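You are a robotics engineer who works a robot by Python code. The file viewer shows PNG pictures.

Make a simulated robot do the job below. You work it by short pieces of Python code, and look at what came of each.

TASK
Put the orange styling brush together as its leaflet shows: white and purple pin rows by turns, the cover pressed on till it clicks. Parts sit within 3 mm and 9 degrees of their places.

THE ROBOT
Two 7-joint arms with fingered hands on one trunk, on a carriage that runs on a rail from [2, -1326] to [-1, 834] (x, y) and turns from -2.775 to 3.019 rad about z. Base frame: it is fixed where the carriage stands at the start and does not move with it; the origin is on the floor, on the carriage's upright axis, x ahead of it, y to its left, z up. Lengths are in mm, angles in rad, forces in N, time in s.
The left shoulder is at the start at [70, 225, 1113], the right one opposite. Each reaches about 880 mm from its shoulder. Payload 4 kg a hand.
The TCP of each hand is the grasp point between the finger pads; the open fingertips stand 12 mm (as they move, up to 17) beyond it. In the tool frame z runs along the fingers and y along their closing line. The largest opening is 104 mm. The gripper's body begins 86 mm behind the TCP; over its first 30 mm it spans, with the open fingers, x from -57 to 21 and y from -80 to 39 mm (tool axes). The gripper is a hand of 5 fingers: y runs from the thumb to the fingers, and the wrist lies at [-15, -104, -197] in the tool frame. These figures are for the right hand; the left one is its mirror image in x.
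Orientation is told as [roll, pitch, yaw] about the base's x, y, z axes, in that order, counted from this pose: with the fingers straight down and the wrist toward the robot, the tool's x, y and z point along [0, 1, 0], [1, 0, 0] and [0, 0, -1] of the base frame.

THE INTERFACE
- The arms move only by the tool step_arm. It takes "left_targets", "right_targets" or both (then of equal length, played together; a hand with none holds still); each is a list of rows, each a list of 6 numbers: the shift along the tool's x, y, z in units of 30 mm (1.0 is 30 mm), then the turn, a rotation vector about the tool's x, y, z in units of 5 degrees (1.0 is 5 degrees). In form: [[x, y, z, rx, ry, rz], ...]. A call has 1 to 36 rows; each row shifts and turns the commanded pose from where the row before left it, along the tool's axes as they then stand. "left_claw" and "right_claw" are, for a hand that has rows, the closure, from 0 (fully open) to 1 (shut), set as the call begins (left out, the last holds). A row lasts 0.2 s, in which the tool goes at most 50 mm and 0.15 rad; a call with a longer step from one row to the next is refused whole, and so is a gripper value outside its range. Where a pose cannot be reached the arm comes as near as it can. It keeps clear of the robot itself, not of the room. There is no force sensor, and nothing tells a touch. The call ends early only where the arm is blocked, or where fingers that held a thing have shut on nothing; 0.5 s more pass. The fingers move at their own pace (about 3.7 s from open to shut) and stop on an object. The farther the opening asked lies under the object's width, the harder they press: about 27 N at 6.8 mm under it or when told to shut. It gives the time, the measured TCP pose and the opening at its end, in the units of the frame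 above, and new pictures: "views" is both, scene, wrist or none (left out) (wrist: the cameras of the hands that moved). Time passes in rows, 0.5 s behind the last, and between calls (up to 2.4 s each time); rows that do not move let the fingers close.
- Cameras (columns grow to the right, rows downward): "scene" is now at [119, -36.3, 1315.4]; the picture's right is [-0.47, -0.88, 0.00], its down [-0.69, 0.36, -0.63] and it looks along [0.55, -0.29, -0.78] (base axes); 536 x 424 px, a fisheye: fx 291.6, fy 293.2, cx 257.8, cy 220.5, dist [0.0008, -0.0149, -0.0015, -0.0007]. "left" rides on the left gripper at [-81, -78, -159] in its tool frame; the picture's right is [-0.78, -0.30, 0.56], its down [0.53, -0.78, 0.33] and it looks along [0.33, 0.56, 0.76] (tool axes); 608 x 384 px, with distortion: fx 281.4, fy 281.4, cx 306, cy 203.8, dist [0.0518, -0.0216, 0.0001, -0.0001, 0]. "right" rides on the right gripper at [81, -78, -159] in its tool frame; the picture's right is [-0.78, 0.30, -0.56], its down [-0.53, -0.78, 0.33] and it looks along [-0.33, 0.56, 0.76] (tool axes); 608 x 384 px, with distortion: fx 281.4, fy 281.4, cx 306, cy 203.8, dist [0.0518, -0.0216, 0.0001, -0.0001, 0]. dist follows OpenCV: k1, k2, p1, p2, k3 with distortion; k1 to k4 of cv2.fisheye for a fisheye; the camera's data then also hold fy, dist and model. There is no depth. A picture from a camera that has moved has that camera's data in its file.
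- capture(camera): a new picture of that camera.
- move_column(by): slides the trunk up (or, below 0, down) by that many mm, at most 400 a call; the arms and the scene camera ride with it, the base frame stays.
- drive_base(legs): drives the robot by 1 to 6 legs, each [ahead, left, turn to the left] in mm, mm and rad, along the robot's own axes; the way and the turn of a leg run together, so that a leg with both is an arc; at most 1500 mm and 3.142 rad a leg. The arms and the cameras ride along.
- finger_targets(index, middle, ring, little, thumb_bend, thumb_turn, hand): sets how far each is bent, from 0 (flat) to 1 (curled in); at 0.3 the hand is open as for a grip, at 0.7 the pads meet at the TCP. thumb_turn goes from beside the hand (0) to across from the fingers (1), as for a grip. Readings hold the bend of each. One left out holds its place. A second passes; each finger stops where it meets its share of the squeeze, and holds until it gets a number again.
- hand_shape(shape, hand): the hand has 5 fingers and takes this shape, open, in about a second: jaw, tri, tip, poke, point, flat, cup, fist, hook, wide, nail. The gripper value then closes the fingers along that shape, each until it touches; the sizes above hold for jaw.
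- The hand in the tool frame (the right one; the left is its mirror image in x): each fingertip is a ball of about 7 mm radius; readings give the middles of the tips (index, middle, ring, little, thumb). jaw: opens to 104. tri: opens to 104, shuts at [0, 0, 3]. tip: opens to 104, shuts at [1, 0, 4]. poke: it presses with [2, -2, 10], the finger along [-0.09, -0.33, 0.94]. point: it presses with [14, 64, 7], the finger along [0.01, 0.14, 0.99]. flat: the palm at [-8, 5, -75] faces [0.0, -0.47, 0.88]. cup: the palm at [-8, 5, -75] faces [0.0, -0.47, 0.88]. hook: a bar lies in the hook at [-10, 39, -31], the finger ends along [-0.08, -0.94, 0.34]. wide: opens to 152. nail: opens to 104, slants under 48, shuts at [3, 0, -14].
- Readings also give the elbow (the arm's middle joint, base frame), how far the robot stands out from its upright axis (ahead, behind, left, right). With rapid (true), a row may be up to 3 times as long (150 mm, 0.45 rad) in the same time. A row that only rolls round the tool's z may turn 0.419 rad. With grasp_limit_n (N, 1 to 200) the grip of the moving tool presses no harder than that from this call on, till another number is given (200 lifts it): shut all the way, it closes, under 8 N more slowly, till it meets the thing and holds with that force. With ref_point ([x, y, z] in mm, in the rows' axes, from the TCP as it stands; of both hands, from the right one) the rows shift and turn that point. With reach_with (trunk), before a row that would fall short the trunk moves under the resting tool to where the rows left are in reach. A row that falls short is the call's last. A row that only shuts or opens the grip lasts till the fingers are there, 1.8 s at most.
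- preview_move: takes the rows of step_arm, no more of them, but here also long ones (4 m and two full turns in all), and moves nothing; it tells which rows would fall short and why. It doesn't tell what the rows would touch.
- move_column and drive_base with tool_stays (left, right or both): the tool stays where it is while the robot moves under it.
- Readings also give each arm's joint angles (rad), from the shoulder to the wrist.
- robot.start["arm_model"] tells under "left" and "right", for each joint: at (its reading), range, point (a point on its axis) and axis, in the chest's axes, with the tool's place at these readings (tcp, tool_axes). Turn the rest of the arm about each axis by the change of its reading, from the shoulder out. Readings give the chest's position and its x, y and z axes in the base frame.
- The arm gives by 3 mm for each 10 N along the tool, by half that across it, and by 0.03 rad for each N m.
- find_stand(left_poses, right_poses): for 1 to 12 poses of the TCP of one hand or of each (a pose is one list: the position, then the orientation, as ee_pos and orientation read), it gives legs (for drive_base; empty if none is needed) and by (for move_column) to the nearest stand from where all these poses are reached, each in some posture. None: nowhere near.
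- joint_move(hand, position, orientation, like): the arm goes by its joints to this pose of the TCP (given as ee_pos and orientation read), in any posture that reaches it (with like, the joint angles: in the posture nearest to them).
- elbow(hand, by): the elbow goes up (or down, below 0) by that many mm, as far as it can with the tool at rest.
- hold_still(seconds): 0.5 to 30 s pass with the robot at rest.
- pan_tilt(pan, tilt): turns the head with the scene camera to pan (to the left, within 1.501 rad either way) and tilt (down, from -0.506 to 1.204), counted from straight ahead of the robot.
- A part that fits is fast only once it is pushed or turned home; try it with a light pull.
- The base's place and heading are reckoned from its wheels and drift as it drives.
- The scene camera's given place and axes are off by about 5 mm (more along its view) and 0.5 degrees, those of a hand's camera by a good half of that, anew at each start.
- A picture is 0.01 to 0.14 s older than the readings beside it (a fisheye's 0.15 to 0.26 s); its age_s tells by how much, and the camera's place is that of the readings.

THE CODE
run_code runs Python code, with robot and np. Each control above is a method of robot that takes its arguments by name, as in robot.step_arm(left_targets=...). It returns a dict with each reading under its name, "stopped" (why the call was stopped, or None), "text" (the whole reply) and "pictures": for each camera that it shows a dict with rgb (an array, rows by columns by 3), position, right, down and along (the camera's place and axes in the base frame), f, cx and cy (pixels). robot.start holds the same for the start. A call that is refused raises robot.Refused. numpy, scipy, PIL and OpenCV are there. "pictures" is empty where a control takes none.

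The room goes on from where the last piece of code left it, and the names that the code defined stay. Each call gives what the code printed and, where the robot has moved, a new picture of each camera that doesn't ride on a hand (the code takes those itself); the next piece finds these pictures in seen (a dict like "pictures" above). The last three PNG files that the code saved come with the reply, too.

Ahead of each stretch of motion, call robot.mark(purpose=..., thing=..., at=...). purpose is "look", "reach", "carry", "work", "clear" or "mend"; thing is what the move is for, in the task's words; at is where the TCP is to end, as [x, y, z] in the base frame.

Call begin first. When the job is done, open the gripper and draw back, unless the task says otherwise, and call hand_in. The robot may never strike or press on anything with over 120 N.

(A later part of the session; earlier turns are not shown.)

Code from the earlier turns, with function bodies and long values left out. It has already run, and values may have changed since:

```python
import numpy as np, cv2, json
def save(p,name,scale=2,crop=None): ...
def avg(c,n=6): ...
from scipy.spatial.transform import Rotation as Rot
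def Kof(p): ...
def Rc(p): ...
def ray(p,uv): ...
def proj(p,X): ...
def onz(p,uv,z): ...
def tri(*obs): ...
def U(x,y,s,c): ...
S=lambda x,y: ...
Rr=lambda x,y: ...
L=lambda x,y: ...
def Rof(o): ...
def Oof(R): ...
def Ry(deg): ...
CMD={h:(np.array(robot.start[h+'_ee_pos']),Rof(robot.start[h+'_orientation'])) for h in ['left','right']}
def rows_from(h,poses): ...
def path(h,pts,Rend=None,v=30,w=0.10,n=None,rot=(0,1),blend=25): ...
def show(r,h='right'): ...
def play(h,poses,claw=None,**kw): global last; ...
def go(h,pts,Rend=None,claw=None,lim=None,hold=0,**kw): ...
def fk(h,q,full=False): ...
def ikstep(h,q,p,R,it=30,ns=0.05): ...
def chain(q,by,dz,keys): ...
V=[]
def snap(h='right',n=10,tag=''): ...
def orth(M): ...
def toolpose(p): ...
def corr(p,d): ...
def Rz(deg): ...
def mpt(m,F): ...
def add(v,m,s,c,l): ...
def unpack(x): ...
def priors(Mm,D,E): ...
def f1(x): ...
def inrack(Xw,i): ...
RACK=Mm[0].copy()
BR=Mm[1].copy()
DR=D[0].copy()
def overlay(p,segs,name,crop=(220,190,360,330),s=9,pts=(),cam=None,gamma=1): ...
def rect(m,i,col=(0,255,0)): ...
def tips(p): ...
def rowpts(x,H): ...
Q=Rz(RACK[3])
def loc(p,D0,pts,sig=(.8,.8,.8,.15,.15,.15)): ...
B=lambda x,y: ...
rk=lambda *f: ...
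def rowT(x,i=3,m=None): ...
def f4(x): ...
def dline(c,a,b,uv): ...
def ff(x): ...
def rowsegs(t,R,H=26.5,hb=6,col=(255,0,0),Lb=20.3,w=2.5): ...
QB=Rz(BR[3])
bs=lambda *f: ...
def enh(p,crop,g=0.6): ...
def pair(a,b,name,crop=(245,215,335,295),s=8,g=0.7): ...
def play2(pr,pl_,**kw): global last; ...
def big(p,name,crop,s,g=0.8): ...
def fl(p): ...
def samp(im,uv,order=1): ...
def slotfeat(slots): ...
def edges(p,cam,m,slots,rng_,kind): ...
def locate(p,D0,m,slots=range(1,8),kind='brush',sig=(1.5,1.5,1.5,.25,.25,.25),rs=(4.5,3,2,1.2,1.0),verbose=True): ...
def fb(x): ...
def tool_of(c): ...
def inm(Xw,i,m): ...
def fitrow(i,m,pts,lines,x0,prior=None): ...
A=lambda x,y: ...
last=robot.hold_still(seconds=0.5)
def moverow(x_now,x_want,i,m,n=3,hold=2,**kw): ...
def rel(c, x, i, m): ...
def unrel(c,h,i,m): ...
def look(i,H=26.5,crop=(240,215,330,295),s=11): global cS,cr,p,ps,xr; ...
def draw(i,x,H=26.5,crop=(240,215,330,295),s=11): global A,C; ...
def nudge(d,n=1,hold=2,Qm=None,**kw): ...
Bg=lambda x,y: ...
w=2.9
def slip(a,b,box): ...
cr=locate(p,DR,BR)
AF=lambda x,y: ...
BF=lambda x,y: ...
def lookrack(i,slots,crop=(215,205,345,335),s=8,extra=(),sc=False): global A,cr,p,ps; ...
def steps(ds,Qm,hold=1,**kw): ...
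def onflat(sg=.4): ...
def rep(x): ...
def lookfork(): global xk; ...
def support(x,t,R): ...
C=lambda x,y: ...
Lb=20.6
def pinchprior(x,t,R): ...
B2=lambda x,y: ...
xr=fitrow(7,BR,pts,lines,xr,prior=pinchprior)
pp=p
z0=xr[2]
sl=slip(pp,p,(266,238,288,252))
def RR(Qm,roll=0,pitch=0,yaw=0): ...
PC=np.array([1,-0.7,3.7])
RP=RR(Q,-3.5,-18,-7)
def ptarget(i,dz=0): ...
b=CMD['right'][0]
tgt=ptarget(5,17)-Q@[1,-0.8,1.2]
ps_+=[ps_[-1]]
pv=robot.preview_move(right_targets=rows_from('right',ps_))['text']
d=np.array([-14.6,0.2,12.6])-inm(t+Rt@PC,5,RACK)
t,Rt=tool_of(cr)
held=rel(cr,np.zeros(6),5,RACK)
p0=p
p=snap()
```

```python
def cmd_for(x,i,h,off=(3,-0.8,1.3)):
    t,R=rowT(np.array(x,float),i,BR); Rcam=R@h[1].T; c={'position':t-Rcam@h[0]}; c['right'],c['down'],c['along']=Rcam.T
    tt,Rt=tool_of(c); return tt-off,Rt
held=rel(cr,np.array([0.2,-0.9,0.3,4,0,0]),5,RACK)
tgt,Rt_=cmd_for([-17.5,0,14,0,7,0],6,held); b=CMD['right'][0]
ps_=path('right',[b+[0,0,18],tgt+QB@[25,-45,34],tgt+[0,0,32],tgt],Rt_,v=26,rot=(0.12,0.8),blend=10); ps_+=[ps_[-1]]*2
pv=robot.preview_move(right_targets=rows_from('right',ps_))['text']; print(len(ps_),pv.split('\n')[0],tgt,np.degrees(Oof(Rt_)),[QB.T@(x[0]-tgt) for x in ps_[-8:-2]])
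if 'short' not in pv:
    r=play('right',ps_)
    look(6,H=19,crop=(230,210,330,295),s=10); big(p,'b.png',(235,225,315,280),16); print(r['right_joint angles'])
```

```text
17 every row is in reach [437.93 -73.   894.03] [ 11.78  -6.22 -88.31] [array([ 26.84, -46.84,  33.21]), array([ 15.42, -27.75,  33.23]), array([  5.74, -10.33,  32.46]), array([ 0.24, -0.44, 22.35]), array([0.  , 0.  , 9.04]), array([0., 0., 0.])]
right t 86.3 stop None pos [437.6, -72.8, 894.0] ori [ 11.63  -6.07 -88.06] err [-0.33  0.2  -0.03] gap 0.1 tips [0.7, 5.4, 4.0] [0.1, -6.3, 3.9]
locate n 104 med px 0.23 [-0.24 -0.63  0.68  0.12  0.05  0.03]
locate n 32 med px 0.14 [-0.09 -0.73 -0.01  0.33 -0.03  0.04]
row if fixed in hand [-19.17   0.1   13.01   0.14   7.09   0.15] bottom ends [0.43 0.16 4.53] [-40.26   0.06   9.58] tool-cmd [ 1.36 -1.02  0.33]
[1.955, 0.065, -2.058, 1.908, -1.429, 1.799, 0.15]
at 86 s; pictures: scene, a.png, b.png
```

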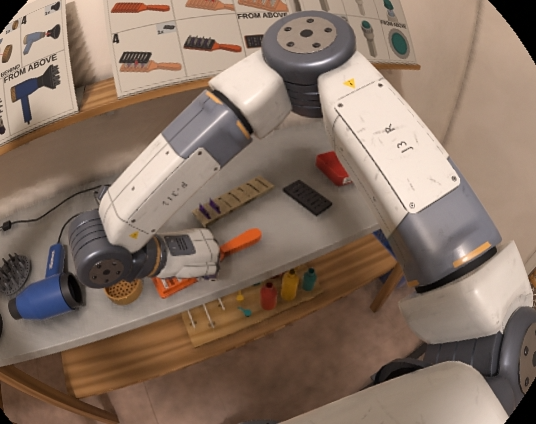

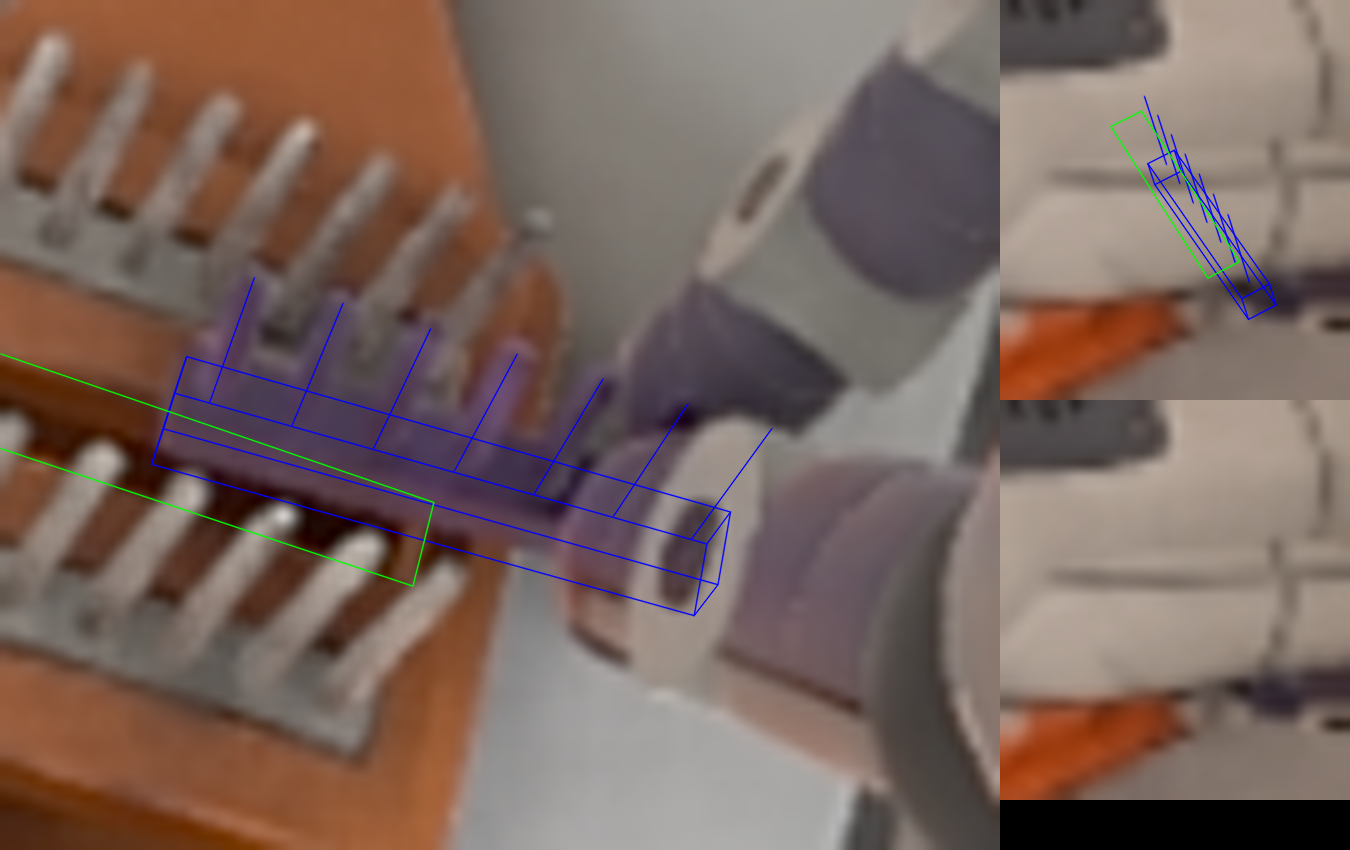

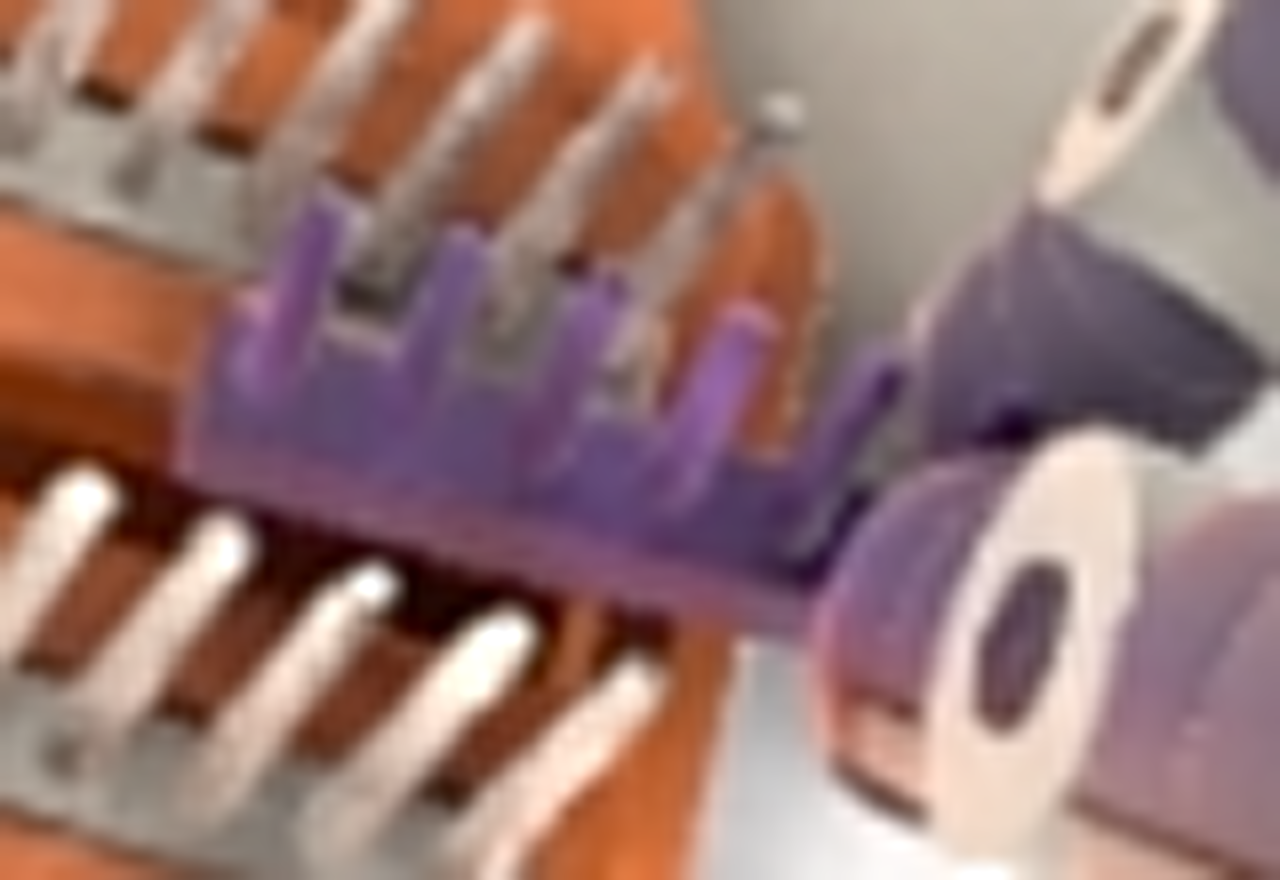

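```python
B3=lambda x,y:U(x,y,16,(235,225)); xp=xr.copy()
pts=[(cr,(18-6*k,0,19),B3(*xy),.4) for k,xy in enumerate([(330,207),(465,248),(607,290),(750,328),(882,372)])]
pts+=[(cr,(Lb,w,-6),B3(172,470),.5),(cr,(Lb,-w,0),B3(232,292),.6)]
lines=[(cr,(20,w,-6),(-20,w,-6),B3(*xy),.3) for xy in [(300,509),(500,566),(770,637)]]+[(cr,(20,-w,0),(-20,-w,0),B3(*xy),.4) for xy in [(350,340),(510,384),(770,461)]]
xr=fitrow(6,BR,pts,lines,xr,prior=lambda x,t,R:np.r_[(x-xp)/[1,1,.6,3,1.2,2],pinchprior(x,t,R)*.6]); held=rel(cr,xr,6,BR)
def lookp(i): look(i,H=19,crop=(225,210,330,300),s=10)
r=moverow(xr,[-16.6,0.1,9.6,xr[3]*.5,7,0],6,BR,n=2,hold=1); lookp(6)
```

```text
row [-19.23  -0.96  13.25  -4.02   7.27  -0.17] sd [0.23 0.33 0.62 0.45 0.65 0.61] 
 res [-0.57 -0.11  0.49 -0.    0.22 -0.12 -0.43  0.34  0.41 -0.19  0.01  0.07 -0.56  1.22  0.42  0.46 -0.69  0.08 -0.3  -0.08 -0.05 -1.06  0.41 -1.39  0.16 -0.16
  0.99] 
 bottom ends [ 0.35 -1.44  4.72] [-40.32  -1.32   9.91]
right t 87.2 stop None pos [439.2, -71.9, 891.1] ori [ 11.75  -4.07 -88.18] err [-1.18  0.22  0.68] gap 0.1 tips [0.7, 5.4, 4.0] [0.1, -6.3, 3.9]
locate n 107 med px 0.21 [-0.63 -0.53  1.38  0.14 -0.04  0.01]
locate n 28 med px 0.18 [-0.18 -0.77  0.02  0.32 -0.05  0.07]
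row if fixed in hand [-16.09   0.07   9.96  -2.1    6.81   0.07] bottom ends [ 3.56 -0.13  1.58] [-37.15  -0.18   6.44] tool-cmd [ 1.82 -1.    0.61]
at 87 s; pictures: scene, a.png
```

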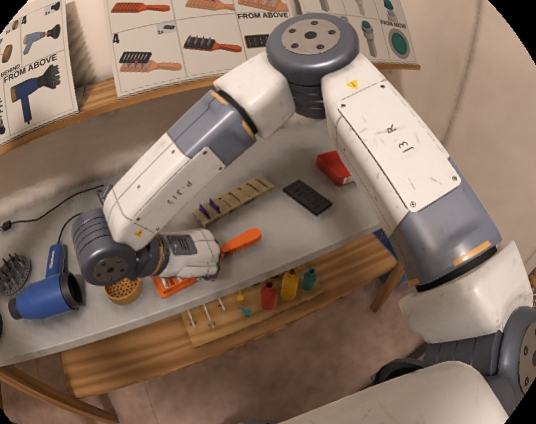

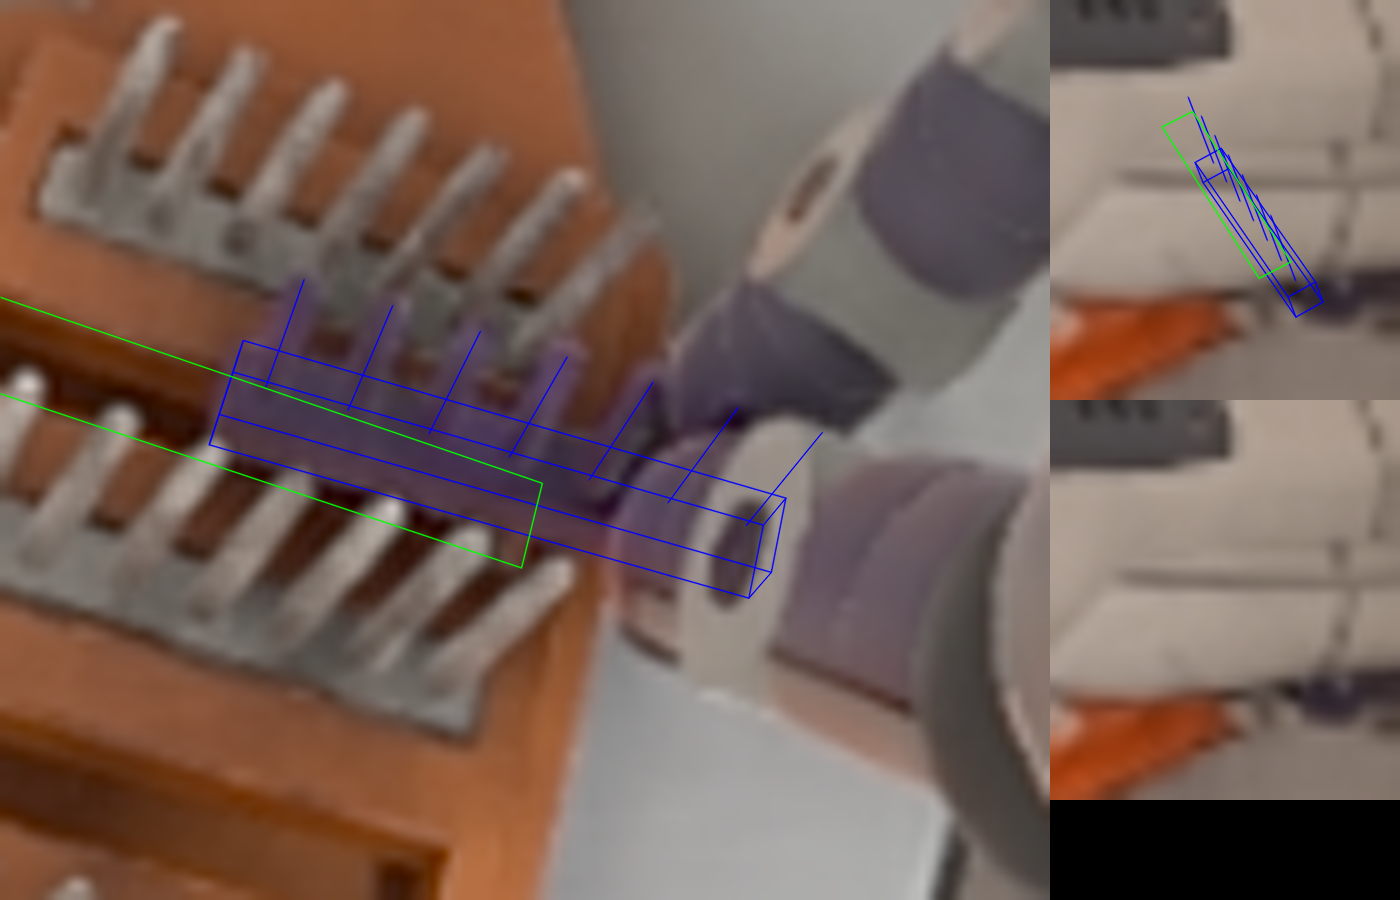

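```python
pp=p
r=nudge([-0.3,0.1,-4.2],n=2,hold=0); lookp(6); pair(pp,p,'b.png',crop=(230,222,315,285))
t,Rt=tool_of(cr); print('pinch',inm(t+Rt@PC,6,BR))
```

```text
right t 87.9 stop None pos [439.7, -72.3, 886.8] ori [ 11.86  -4.24 -88.18] err [-0.36 -0.23  0.58] gap 0.1 tips [0.7, 5.4, 4.0] [0.1, -6.3, 3.9]
locate n 101 med px 0.18 [-0.23 -0.59  1.3   0.17 -0.    0.05]
locate n 30 med px 0.15 [-0.17 -0.76  0.06  0.28 -0.03  0.1 ]
row if fixed in hand [-16.31  -0.23   5.54  -2.12   6.93   0.07] bottom ends [ 3.32 -0.43 -2.88] [-37.38  -0.48   2.06] tool-cmd [ 1.99 -1.37  0.42]
pinch [-28.59   1.91  18.9 ]
at 88 s; pictures: scene, a.png, b.png
```

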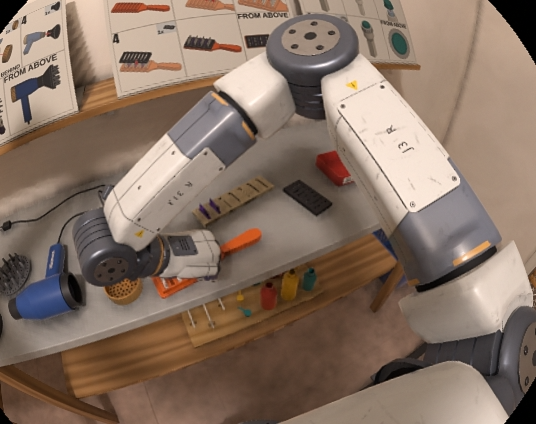

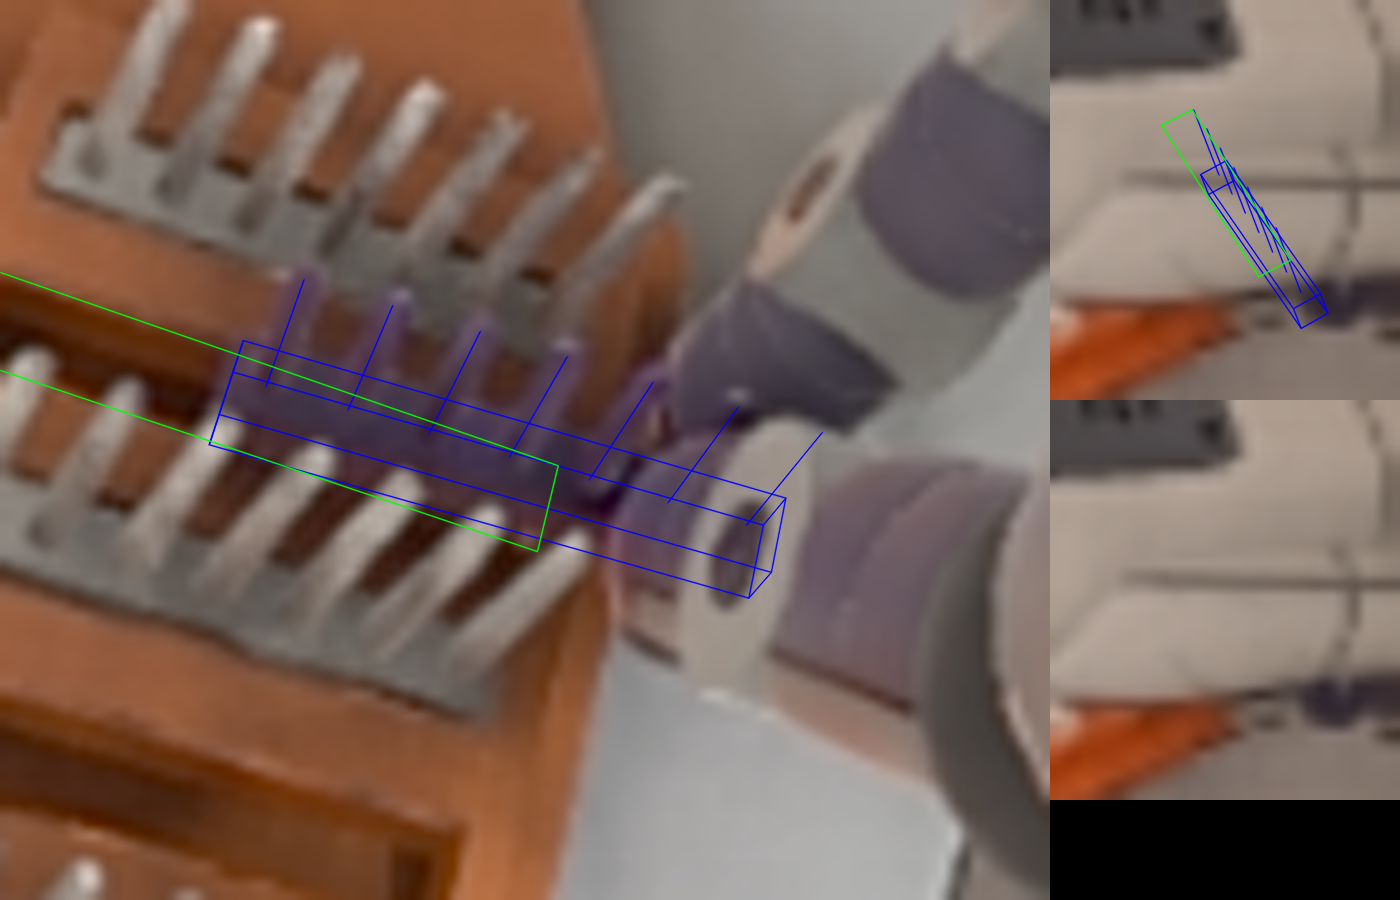

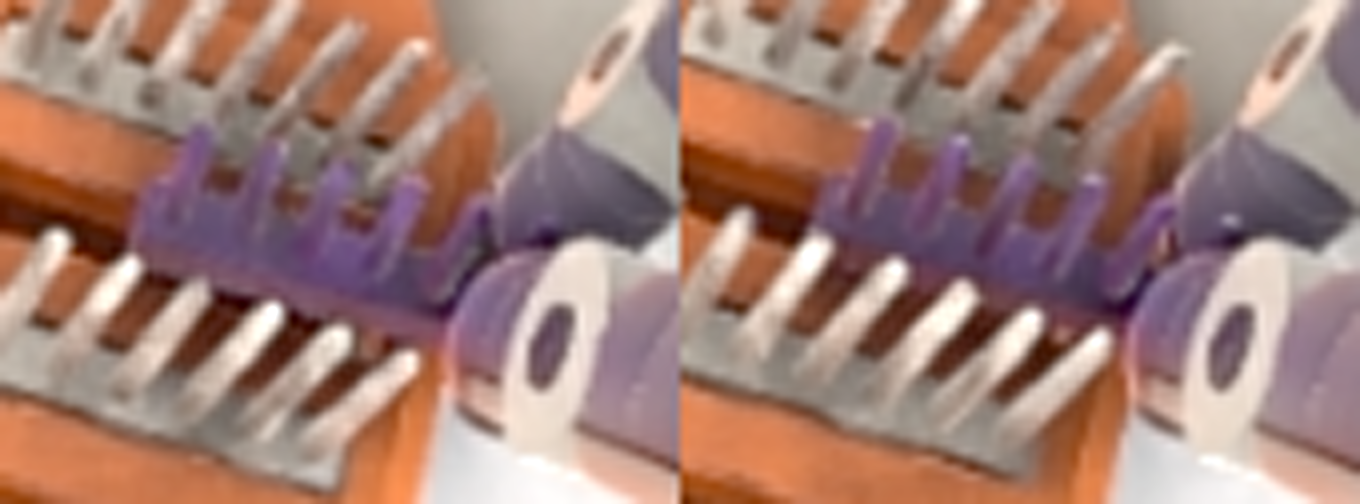

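```python
robot.mark(purpose="clear", thing="first purple pin row", at=(CMD['right'][0]+QB@[-16,0,0]).tolist())
r=nudge([-1.0,0,-0.2],n=1,hold=0)
r=play('right',[CMD['right']],claw=0.925)
def lookb(i,x=None,H=19,crop=(205,195,340,310),s=8):
    global p,cr,A,tp
    p=snap(); cr=locate(p,DR,BR); t,Rt=tool_of(cr); tp=inm(np.array(last['right_fingertips'])[[0,4]]@Rt.T+t,i,BR)
    print('tool-cmd',t-CMD['right'][0],'tips',tp.ravel())
    overlay(p,rect(BR,i)+(rowsegs(*rowT(np.array(x,float),i,BR),H=H,col=(255,255,0)) if x is not None else []),'a.png',crop=crop,cam=cr,s=s,gamma=.65)
    A=lambda x,y:U(x,y,s,crop)
lookb(6,[-16.6,0,5,0,15,0])
```

```text
right t 88.3 stop None pos [440.2, -72.7, 885.7] ori [ 11.86  -4.24 -88.18] err [ 1.12 -0.48 -0.32] gap 0.1 tips [0.7, 5.4, 4.0] [0.1, -6.3, 3.9]
right t 89.7 stop None pos [440.1, -72.7, 885.7] ori [ 11.86  -4.24 -88.18] err [ 1.02 -0.48 -0.32] gap 6.3 tips [0.9, 10.4, 3.8] [0.7, -12.2, 4.1]
locate n 108 med px 0.2 [-0.01 -0.43  0.72  0.22  0.03  0.06]
tool-cmd [ 2.17 -0.68  0.73] tips [-30.69  -8.44  19.71 -28.18  13.94  17.71]
at 90 s; pictures: scene, a.png
```

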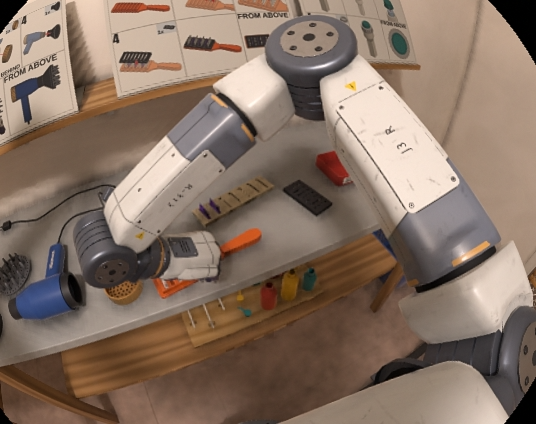

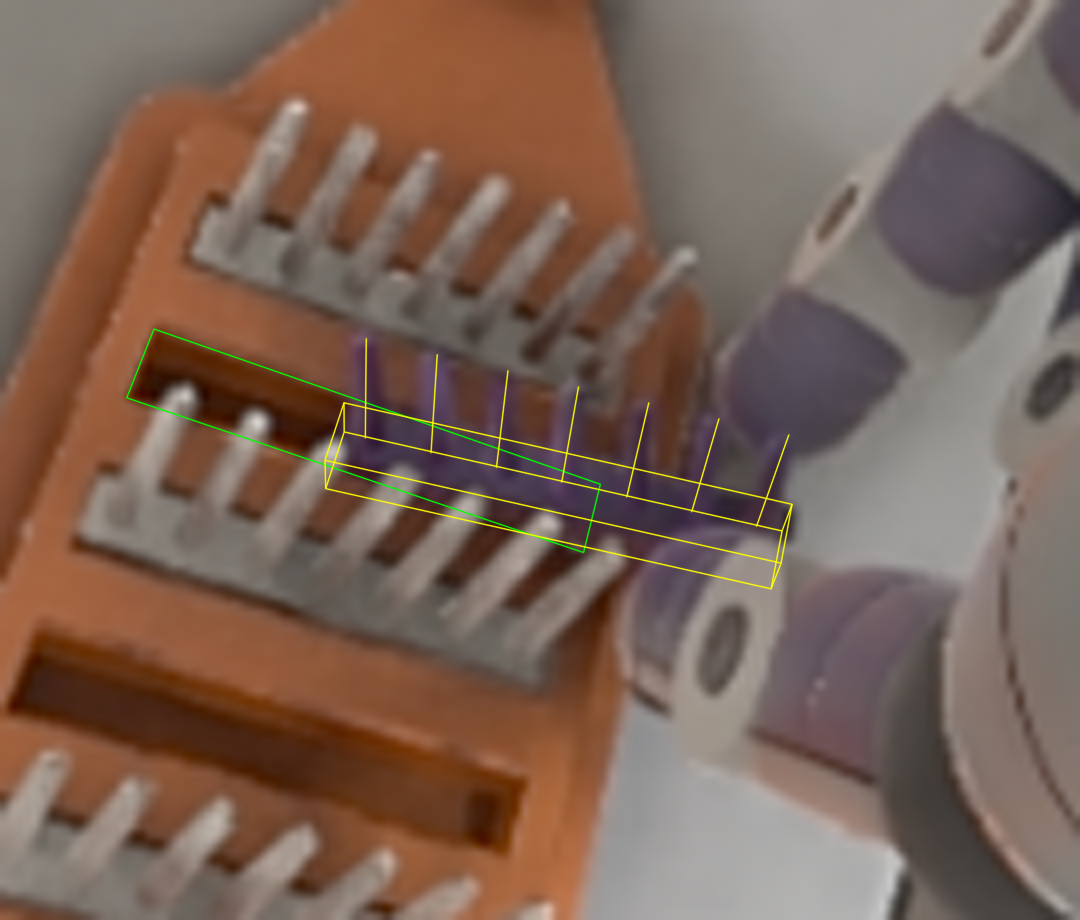

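```python
IDX=np.array([0.7,10.6,4.2]); RPUSH=RR(QB,3,-22,6)
def idxpath(i,pts,Rend,off,hold=0):
    Ra=CMD['right'][1]; rv=Rot.from_matrix(Rend@Ra.T).as_rotvec(); out=[]
    for k,q in enumerate(pts):
        Rk=Rot.from_rotvec(rv*(k+1)/len(pts)).as_matrix()@Ra
        out.append((bs(i,0,0)+QB@np.array(q,float)-Rk@IDX-off,Rk))
    return out+[out[-1]]*hold
off=tool_of(cr)[0]-CMD['right'][0]
ps_=idxpath(6,[(-37,-9,18.5),(-44,-8.5,15.5),(-48.5,-5,12),(-48,0,9.8)],RPUSH,off,hold=1)
robot.mark(purpose="reach", thing="end of the first purple pin row", at=ps_[-1][0].tolist())
print(robot.preview_move(right_targets=rows_from('right',ps_))['text'].split('\n')[0])
r=play('right',ps_); lookb(6,[-16.6,0,5,0,15.5,0])
```

```text
every row is in reach
right t 91.0 stop None pos [416.8, -66.5, 877.7] ori [ 22.06   0.63 -75.  ] err [-0.96  0.92  0.63] gap 6.3 tips [0.9, 10.4, 3.8] [0.7, -12.2, 4.1]
locate n 91 med px 0.14 [-0.27 -0.09  1.62  0.21  0.01  0.1 ]
tool-cmd [1.53 0.04 1.64] tips [-48.56   0.99  11.17 -51.16  23.44  10.99]
at 91 s; pictures: scene, a.png
```

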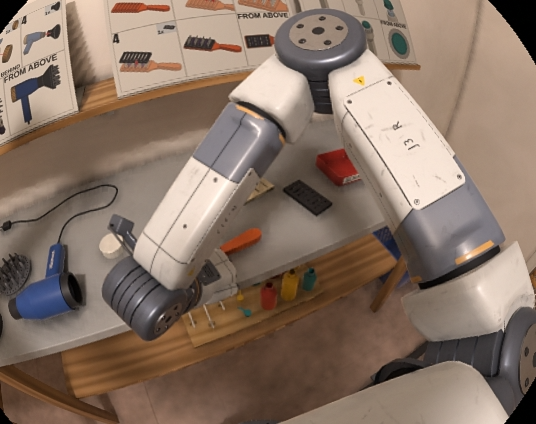

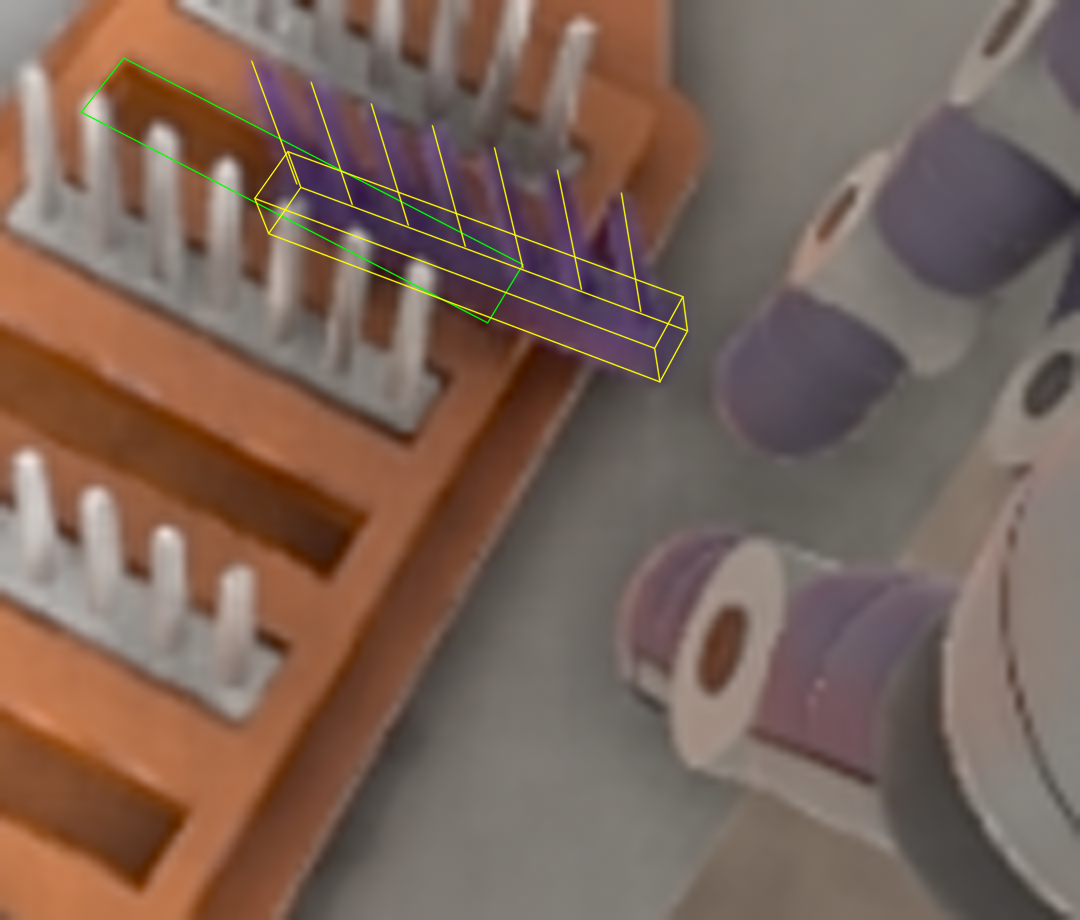

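```python
robot.mark(purpose="work", thing="first purple pin row", at=(CMD['right'][0]+QB@(np.array([-26.5,0,7.6])-tp[0])).tolist())
r=steps([np.array(q)-tp[0] for q in [(-45,0.2,9),(-41,0.1,8.4),(-37,0.1,8),(-33,0.1,7.8),(-29,0.1,7.6)]],QB,hold=0)
lookb(6,[-2,0,3.3,0,9,0])
```

```text
right t 92.5 stop None pos [437.9, -66.2, 874.4] ori [ 22.     0.63 -75.17] err [ 0.67 -0.81  0.9 ] gap 6.3 tips [0.9, 10.4, 3.8] [0.7, -12.2, 4.1]
locate n 93 med px 0.2 [ 0.89 -0.51  1.45  0.17  0.11 -0.33]
tool-cmd [ 0.56 -1.14  1.4 ] tips [-30.13  -0.91   7.34 -32.8   21.53   7.17]
at 92 s; pictures: scene, a.png
```

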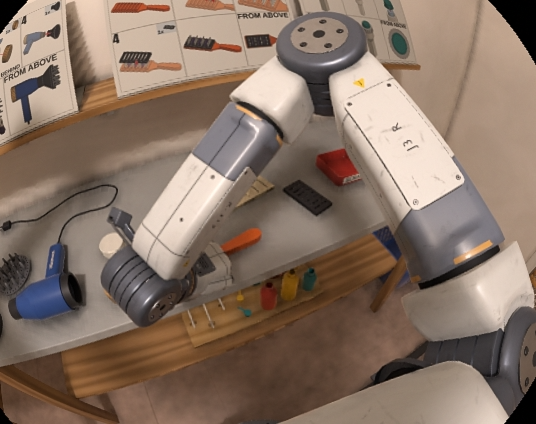

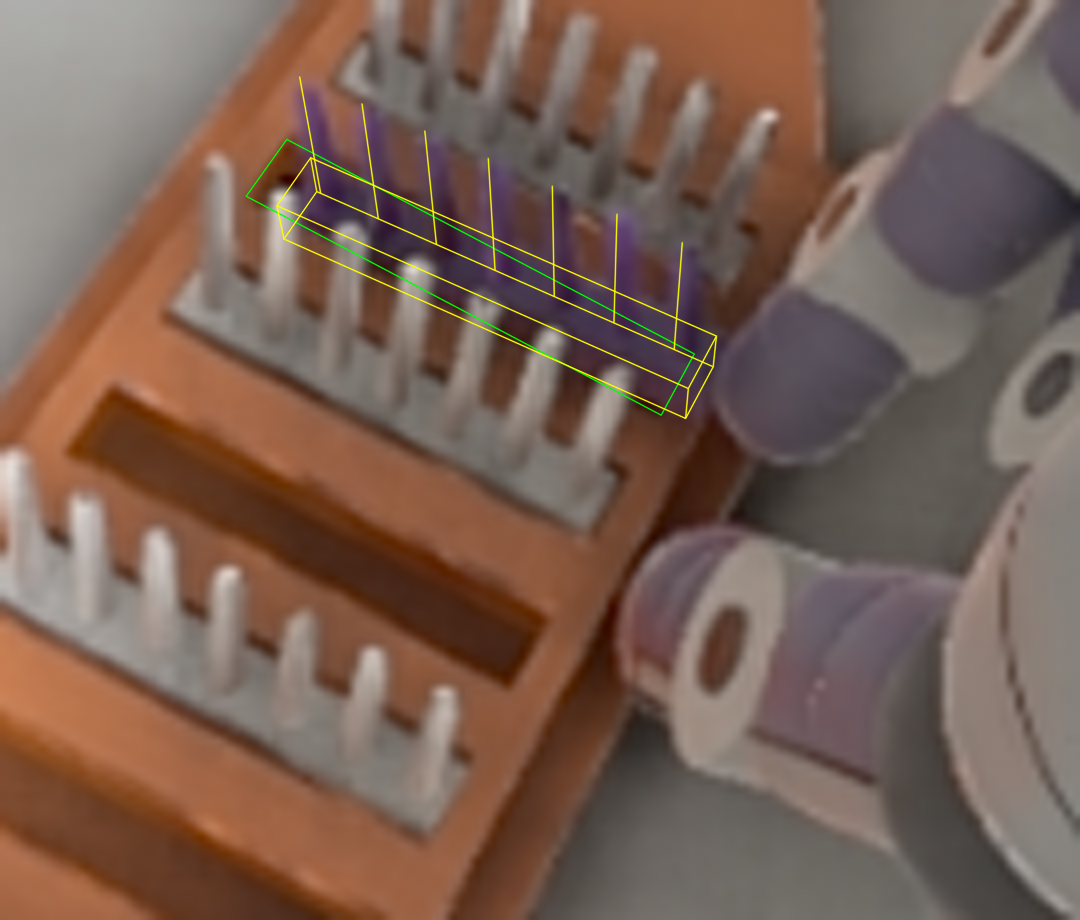

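```python
r=steps([(1.8,0.5,0.1),(3.5,0.7,0.2)],QB,hold=0)
lookb(6,[0.3,0,0,0,0,0])
```

```text
right t 93.2 stop None pos [440.8, -64.4, 873.5] ori [ 22.     0.52 -75.06] err [ 0.21 -0.23 -0.2 ] gap 6.3 tips [0.9, 10.4, 3.8] [0.7, -12.2, 4.1]
locate n 94 med px 0.21 [ 2.96  0.41  0.84  0.15 -0.   -1.49]
tool-cmd [-3.   -2.2   1.47] tips [-30.16  -0.67   7.59 -33.24  21.72   7.42]
at 93 s; pictures: scene, a.png
```

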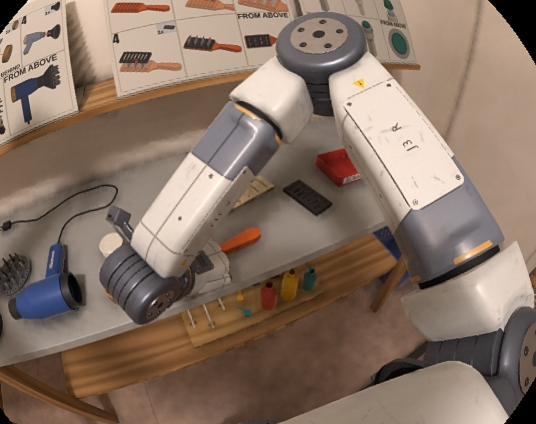

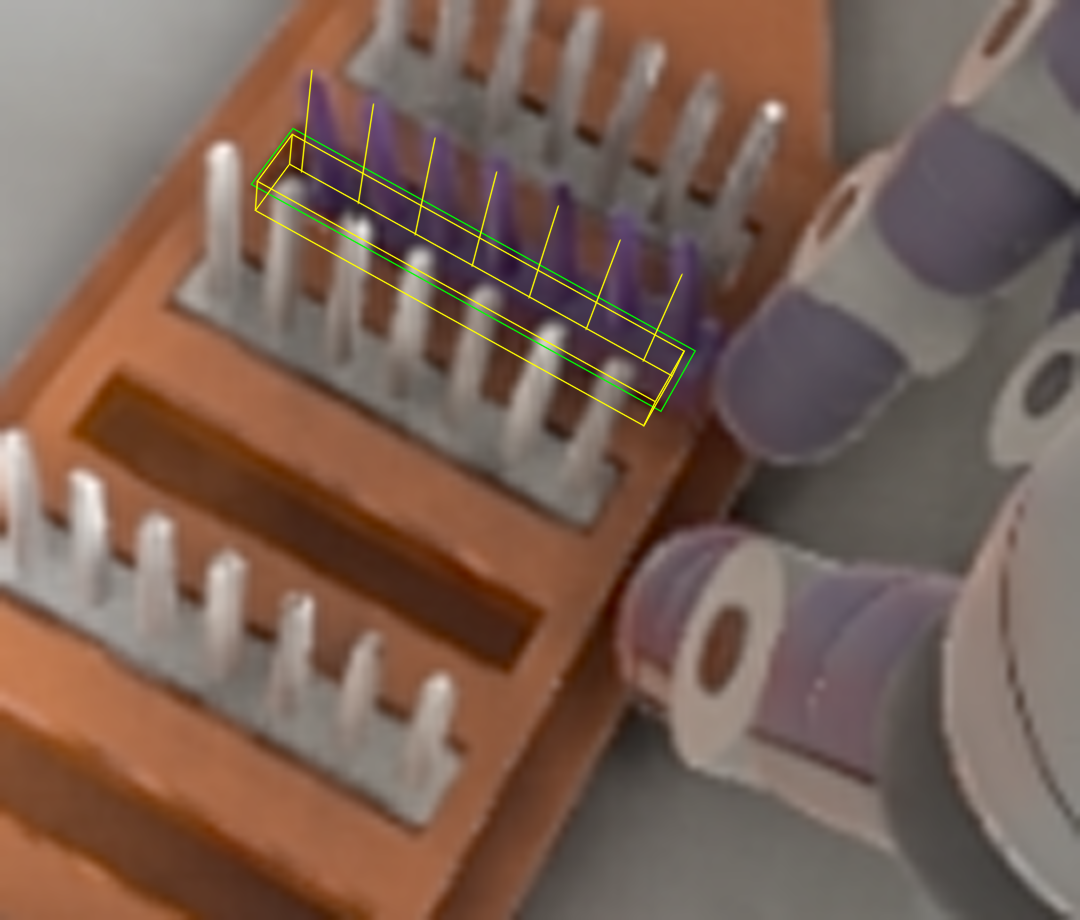

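```python
def yawof(R): return np.degrees(np.arctan2(R[1,0],R[0,0]))
def update_brush(cr,offxy,dyaw0):
    global QB
    t,Rt=tool_of(cr); dy=yawof(CMD['right'][1]@Rt.T)-dyaw0; want=CMD['right'][0]+[*offxy,0]
    BR[:2]=(want+Rz(dy)@(BR[:3]-t))[:2]; BR[3]+=dy; QB=Rz(BR[3]); print('BR',BR[:4])
cref=locate(V[-3],DR,BR); dyaw0=yawof(V[-3]['cmd'][1]@tool_of(cref)[1].T); print(dyaw0,BR[:4]); BR0=BR.copy()
cr=locate(p,DR,BR,sig=(6,6,3,.5,1,2)); update_brush(cr,(1.5,-0.4),dyaw0)
r=steps([(-0.3,1.5,3.0),(1.8,1.8,3.2),(3.4,1.8,3.2)],QB,hold=0)
lookb(6,[0.3,0,0,0,0,0])
```

```text
locate n 91 med px 0.14 [-0.27 -0.09  1.62  0.21  0.01  0.1 ]
0.2661039769982546 [468.16 -42.87 864.28   8.57]
locate n 94 med px 0.19 [ 3.5   1.42  0.89  0.42 -0.14 -1.37]
BR [473.19 -41.71 864.28   7.33]
right t 94.1 stop None pos [443.7, -62.1, 877.4] ori [ 22.     0.52 -75.06] err [-0.03 -0.15  0.5 ] gap 6.3 tips [0.9, 10.4, 3.8] [0.7, -12.2, 4.1]
locate n 89 med px 0.19 [ 0.65  0.35  0.92  0.06  0.06 -0.15]
tool-cmd [ 1.37 -0.36  1.48] tips [-26.86   1.18  10.8  -29.98  23.57  10.68]
at 94 s; pictures: scene, a.png
```

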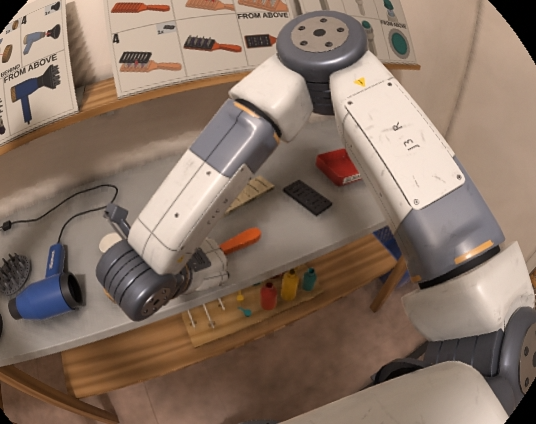

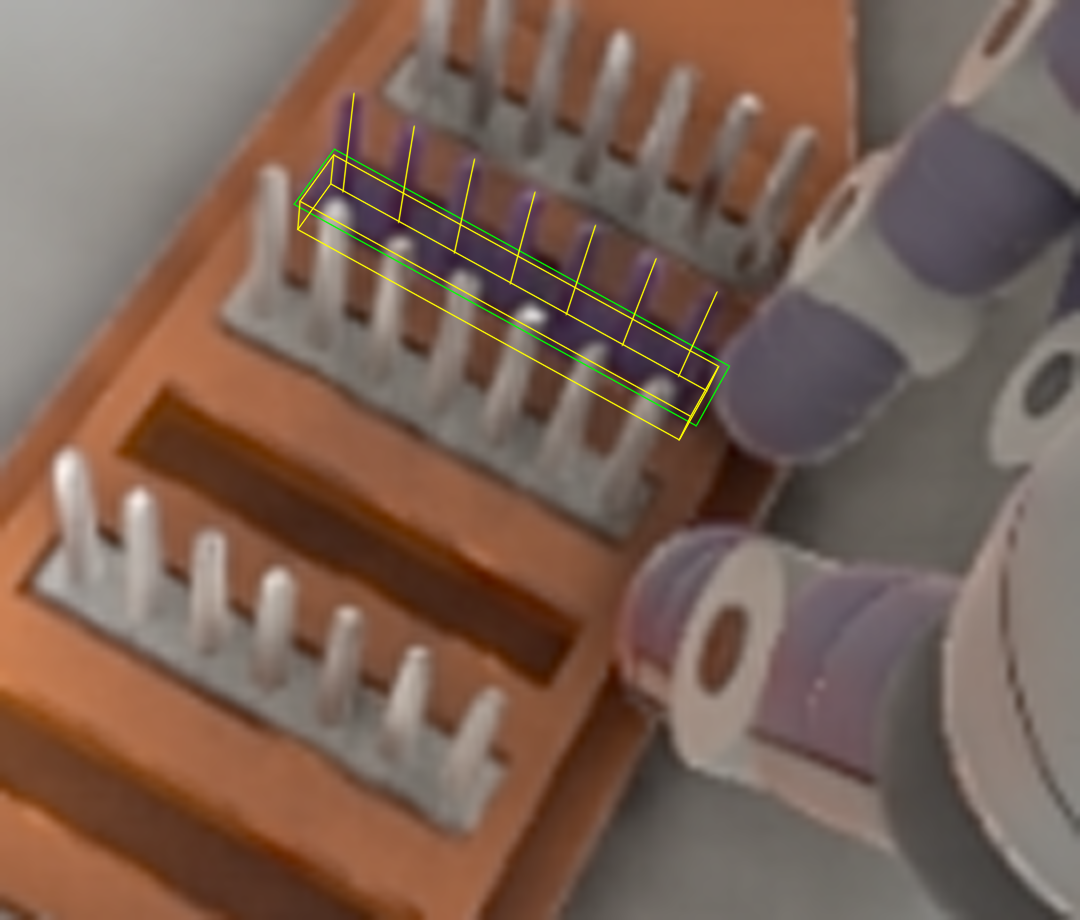

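```python
def topurple(k,name):
    b=CMD['right'][0]; tgt=ptarget(k,17)-Q@[0.6,-0.9,1.0]
    robot.mark(purpose="reach", thing=name, at=ptarget(k).tolist())
    ps_=path('right',[b+QB@[-7,0,10],b+QB@[-7,0,44],(b+tgt)/2+[0,0,42],tgt+[0,0,12],tgt],RP,v=28,blend=9,rot=(0.2,0.95)); ps_+=[ps_[-1]]
    pv=robot.preview_move(right_targets=rows_from('right',ps_))['text']; print(pv.split('\n')[0],[QB.T@(x[0]-b) for x in ps_[:5]])
    assert 'short' not in pv
    r=play('right',ps_)
    lookrack(k,[2,3,4,5,6] if k==1 else [3,4,5,6],extra=rowsegs(*rowT(np.zeros(6),k),H=19,col=(255,255,0)),s=6)
    t,Rt=tool_of(cr); print('pinch',inm(t+Rt@PC,k,RACK))
topurple(2,"second purple pin row")
```

```text
every row is in reach [array([-5.06, -0.  ,  8.36]), array([-6.95, -0.  , 23.31]), array([-4.29, -2.25, 41.42]), array([ 12.53, -16.2 ,  45.66]), array([ 31.44, -31.89,  47.27])]
right t 97.3 stop None pos [585.2, -163.5, 894.2] ori [ 18.33  -1.26 -83.48] err [-1.26 -0.56  1.16] gap 6.3 tips [0.9, 10.4, 3.8] [0.7, -12.2, 4.1]
locate n 129 med px 0.2 [-1.4   1.02  1.39  0.56 -0.06  0.04]
tool-cmd [ 0.62 -1.44  0.86] tips [-16.51 -11.25  29.85 -13.6   11.14  28.87]
pinch [-14.97  -0.26  29.67]
at 97 s; pictures: scene, a.png
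```

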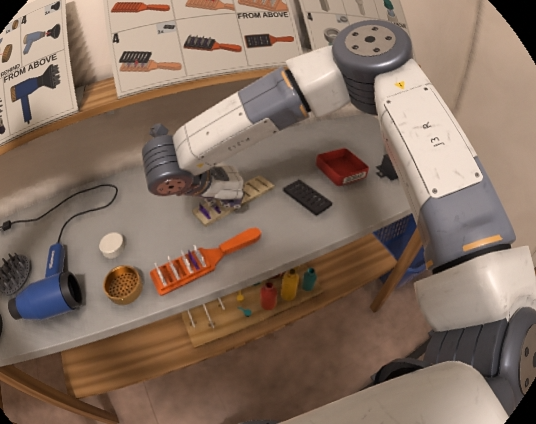

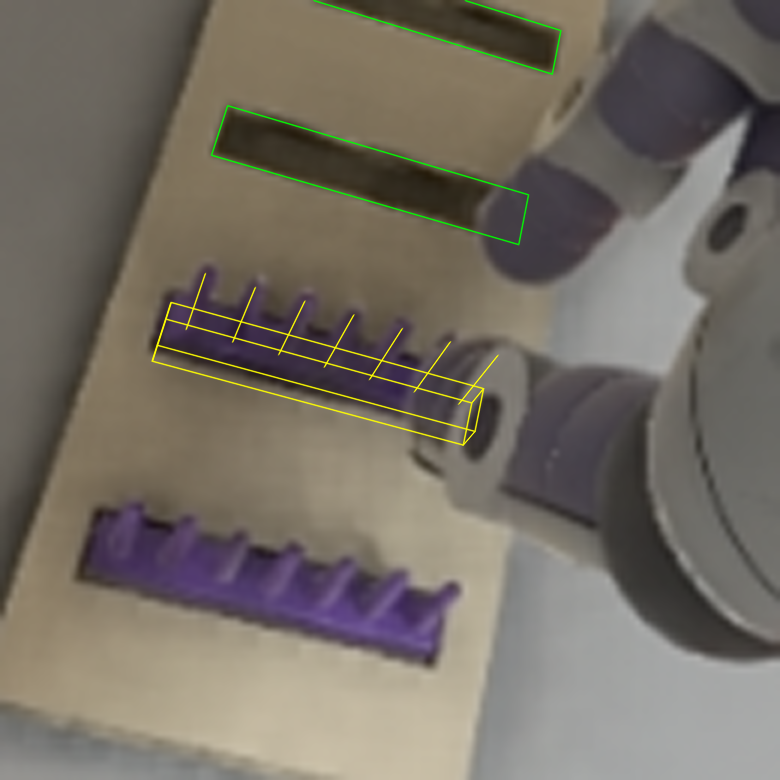

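```python
heldP=held
def grabpurple(k,name,slot):
    global p
    t,Rt=tool_of(cr); d=np.array([-14.6,1.3,12.8])-inm(t+Rt@PC,k,RACK)
    nudge(d,n=2,hold=0,Qm=Q)
    play('right',[CMD['right']],claw=1.0,grasp_limit_n=4)
    lookrack(k,[2,3,4,5,6] if k==1 else [3,4,5,6],extra=rowsegs(*rowT(np.zeros(6),k),H=19,col=(255,255,0)),crop=(235,215,335,295),s=7)
    t,Rt=tool_of(cr); print('pinch',inm(t+Rt@PC,k,RACK),'row if as before',unrel(cr,heldP,k,RACK)); p0=p
    robot.mark(purpose="carry", thing=name, at=(bs(slot,0,0)+QB@[-33,0,23]).tolist())
    nudge([0,0,9],n=1,hold=0,Qm=Q)
    p=snap(); pair(p0,p,'b.png',crop=(235,215,325,295),s=7)
grabpurple(2,"second purple pin row",4)
```

```text
right t 98.2 stop None pos [586.6, -162.2, 877.2] ori [ 18.33  -1.26 -83.48] err [ 0.17 -0.86  1.02] gap 6.3 tips [0.9, 10.4, 3.8] [0.7, -12.2, 4.1]
right t 99.4 stop None pos [586.9, -162.7, 877.3] ori [ 18.33  -1.26 -83.48] err [ 0.47 -1.36  1.12] gap 0.6 tips [1.1, 6.6, 3.6] [-0.4, -6.8, 1.8]
locate n 130 med px 0.2 [0.5  1.87 0.98 0.64 0.03 0.03]
tool-cmd [ 1.12 -0.9   1.17] tips [-15.01  -5.4   13.44 -15.2    8.18  14.29]
pinch [-14.1    1.84  13.11] row if as before [-0.3  -0.05  1.28 -0.39 -0.03 -0.38]
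right t 100.0 stop None pos [586.3, -161.6, 885.5] ori [ 18.33  -1.2  -83.48] err [-0.13 -0.26  0.32] gap 0.0 tips [1.1, 6.6, 3.6] [-0.1, -5.4, 3.4]
at 100 s; pictures: scene, a.png, b.png
```

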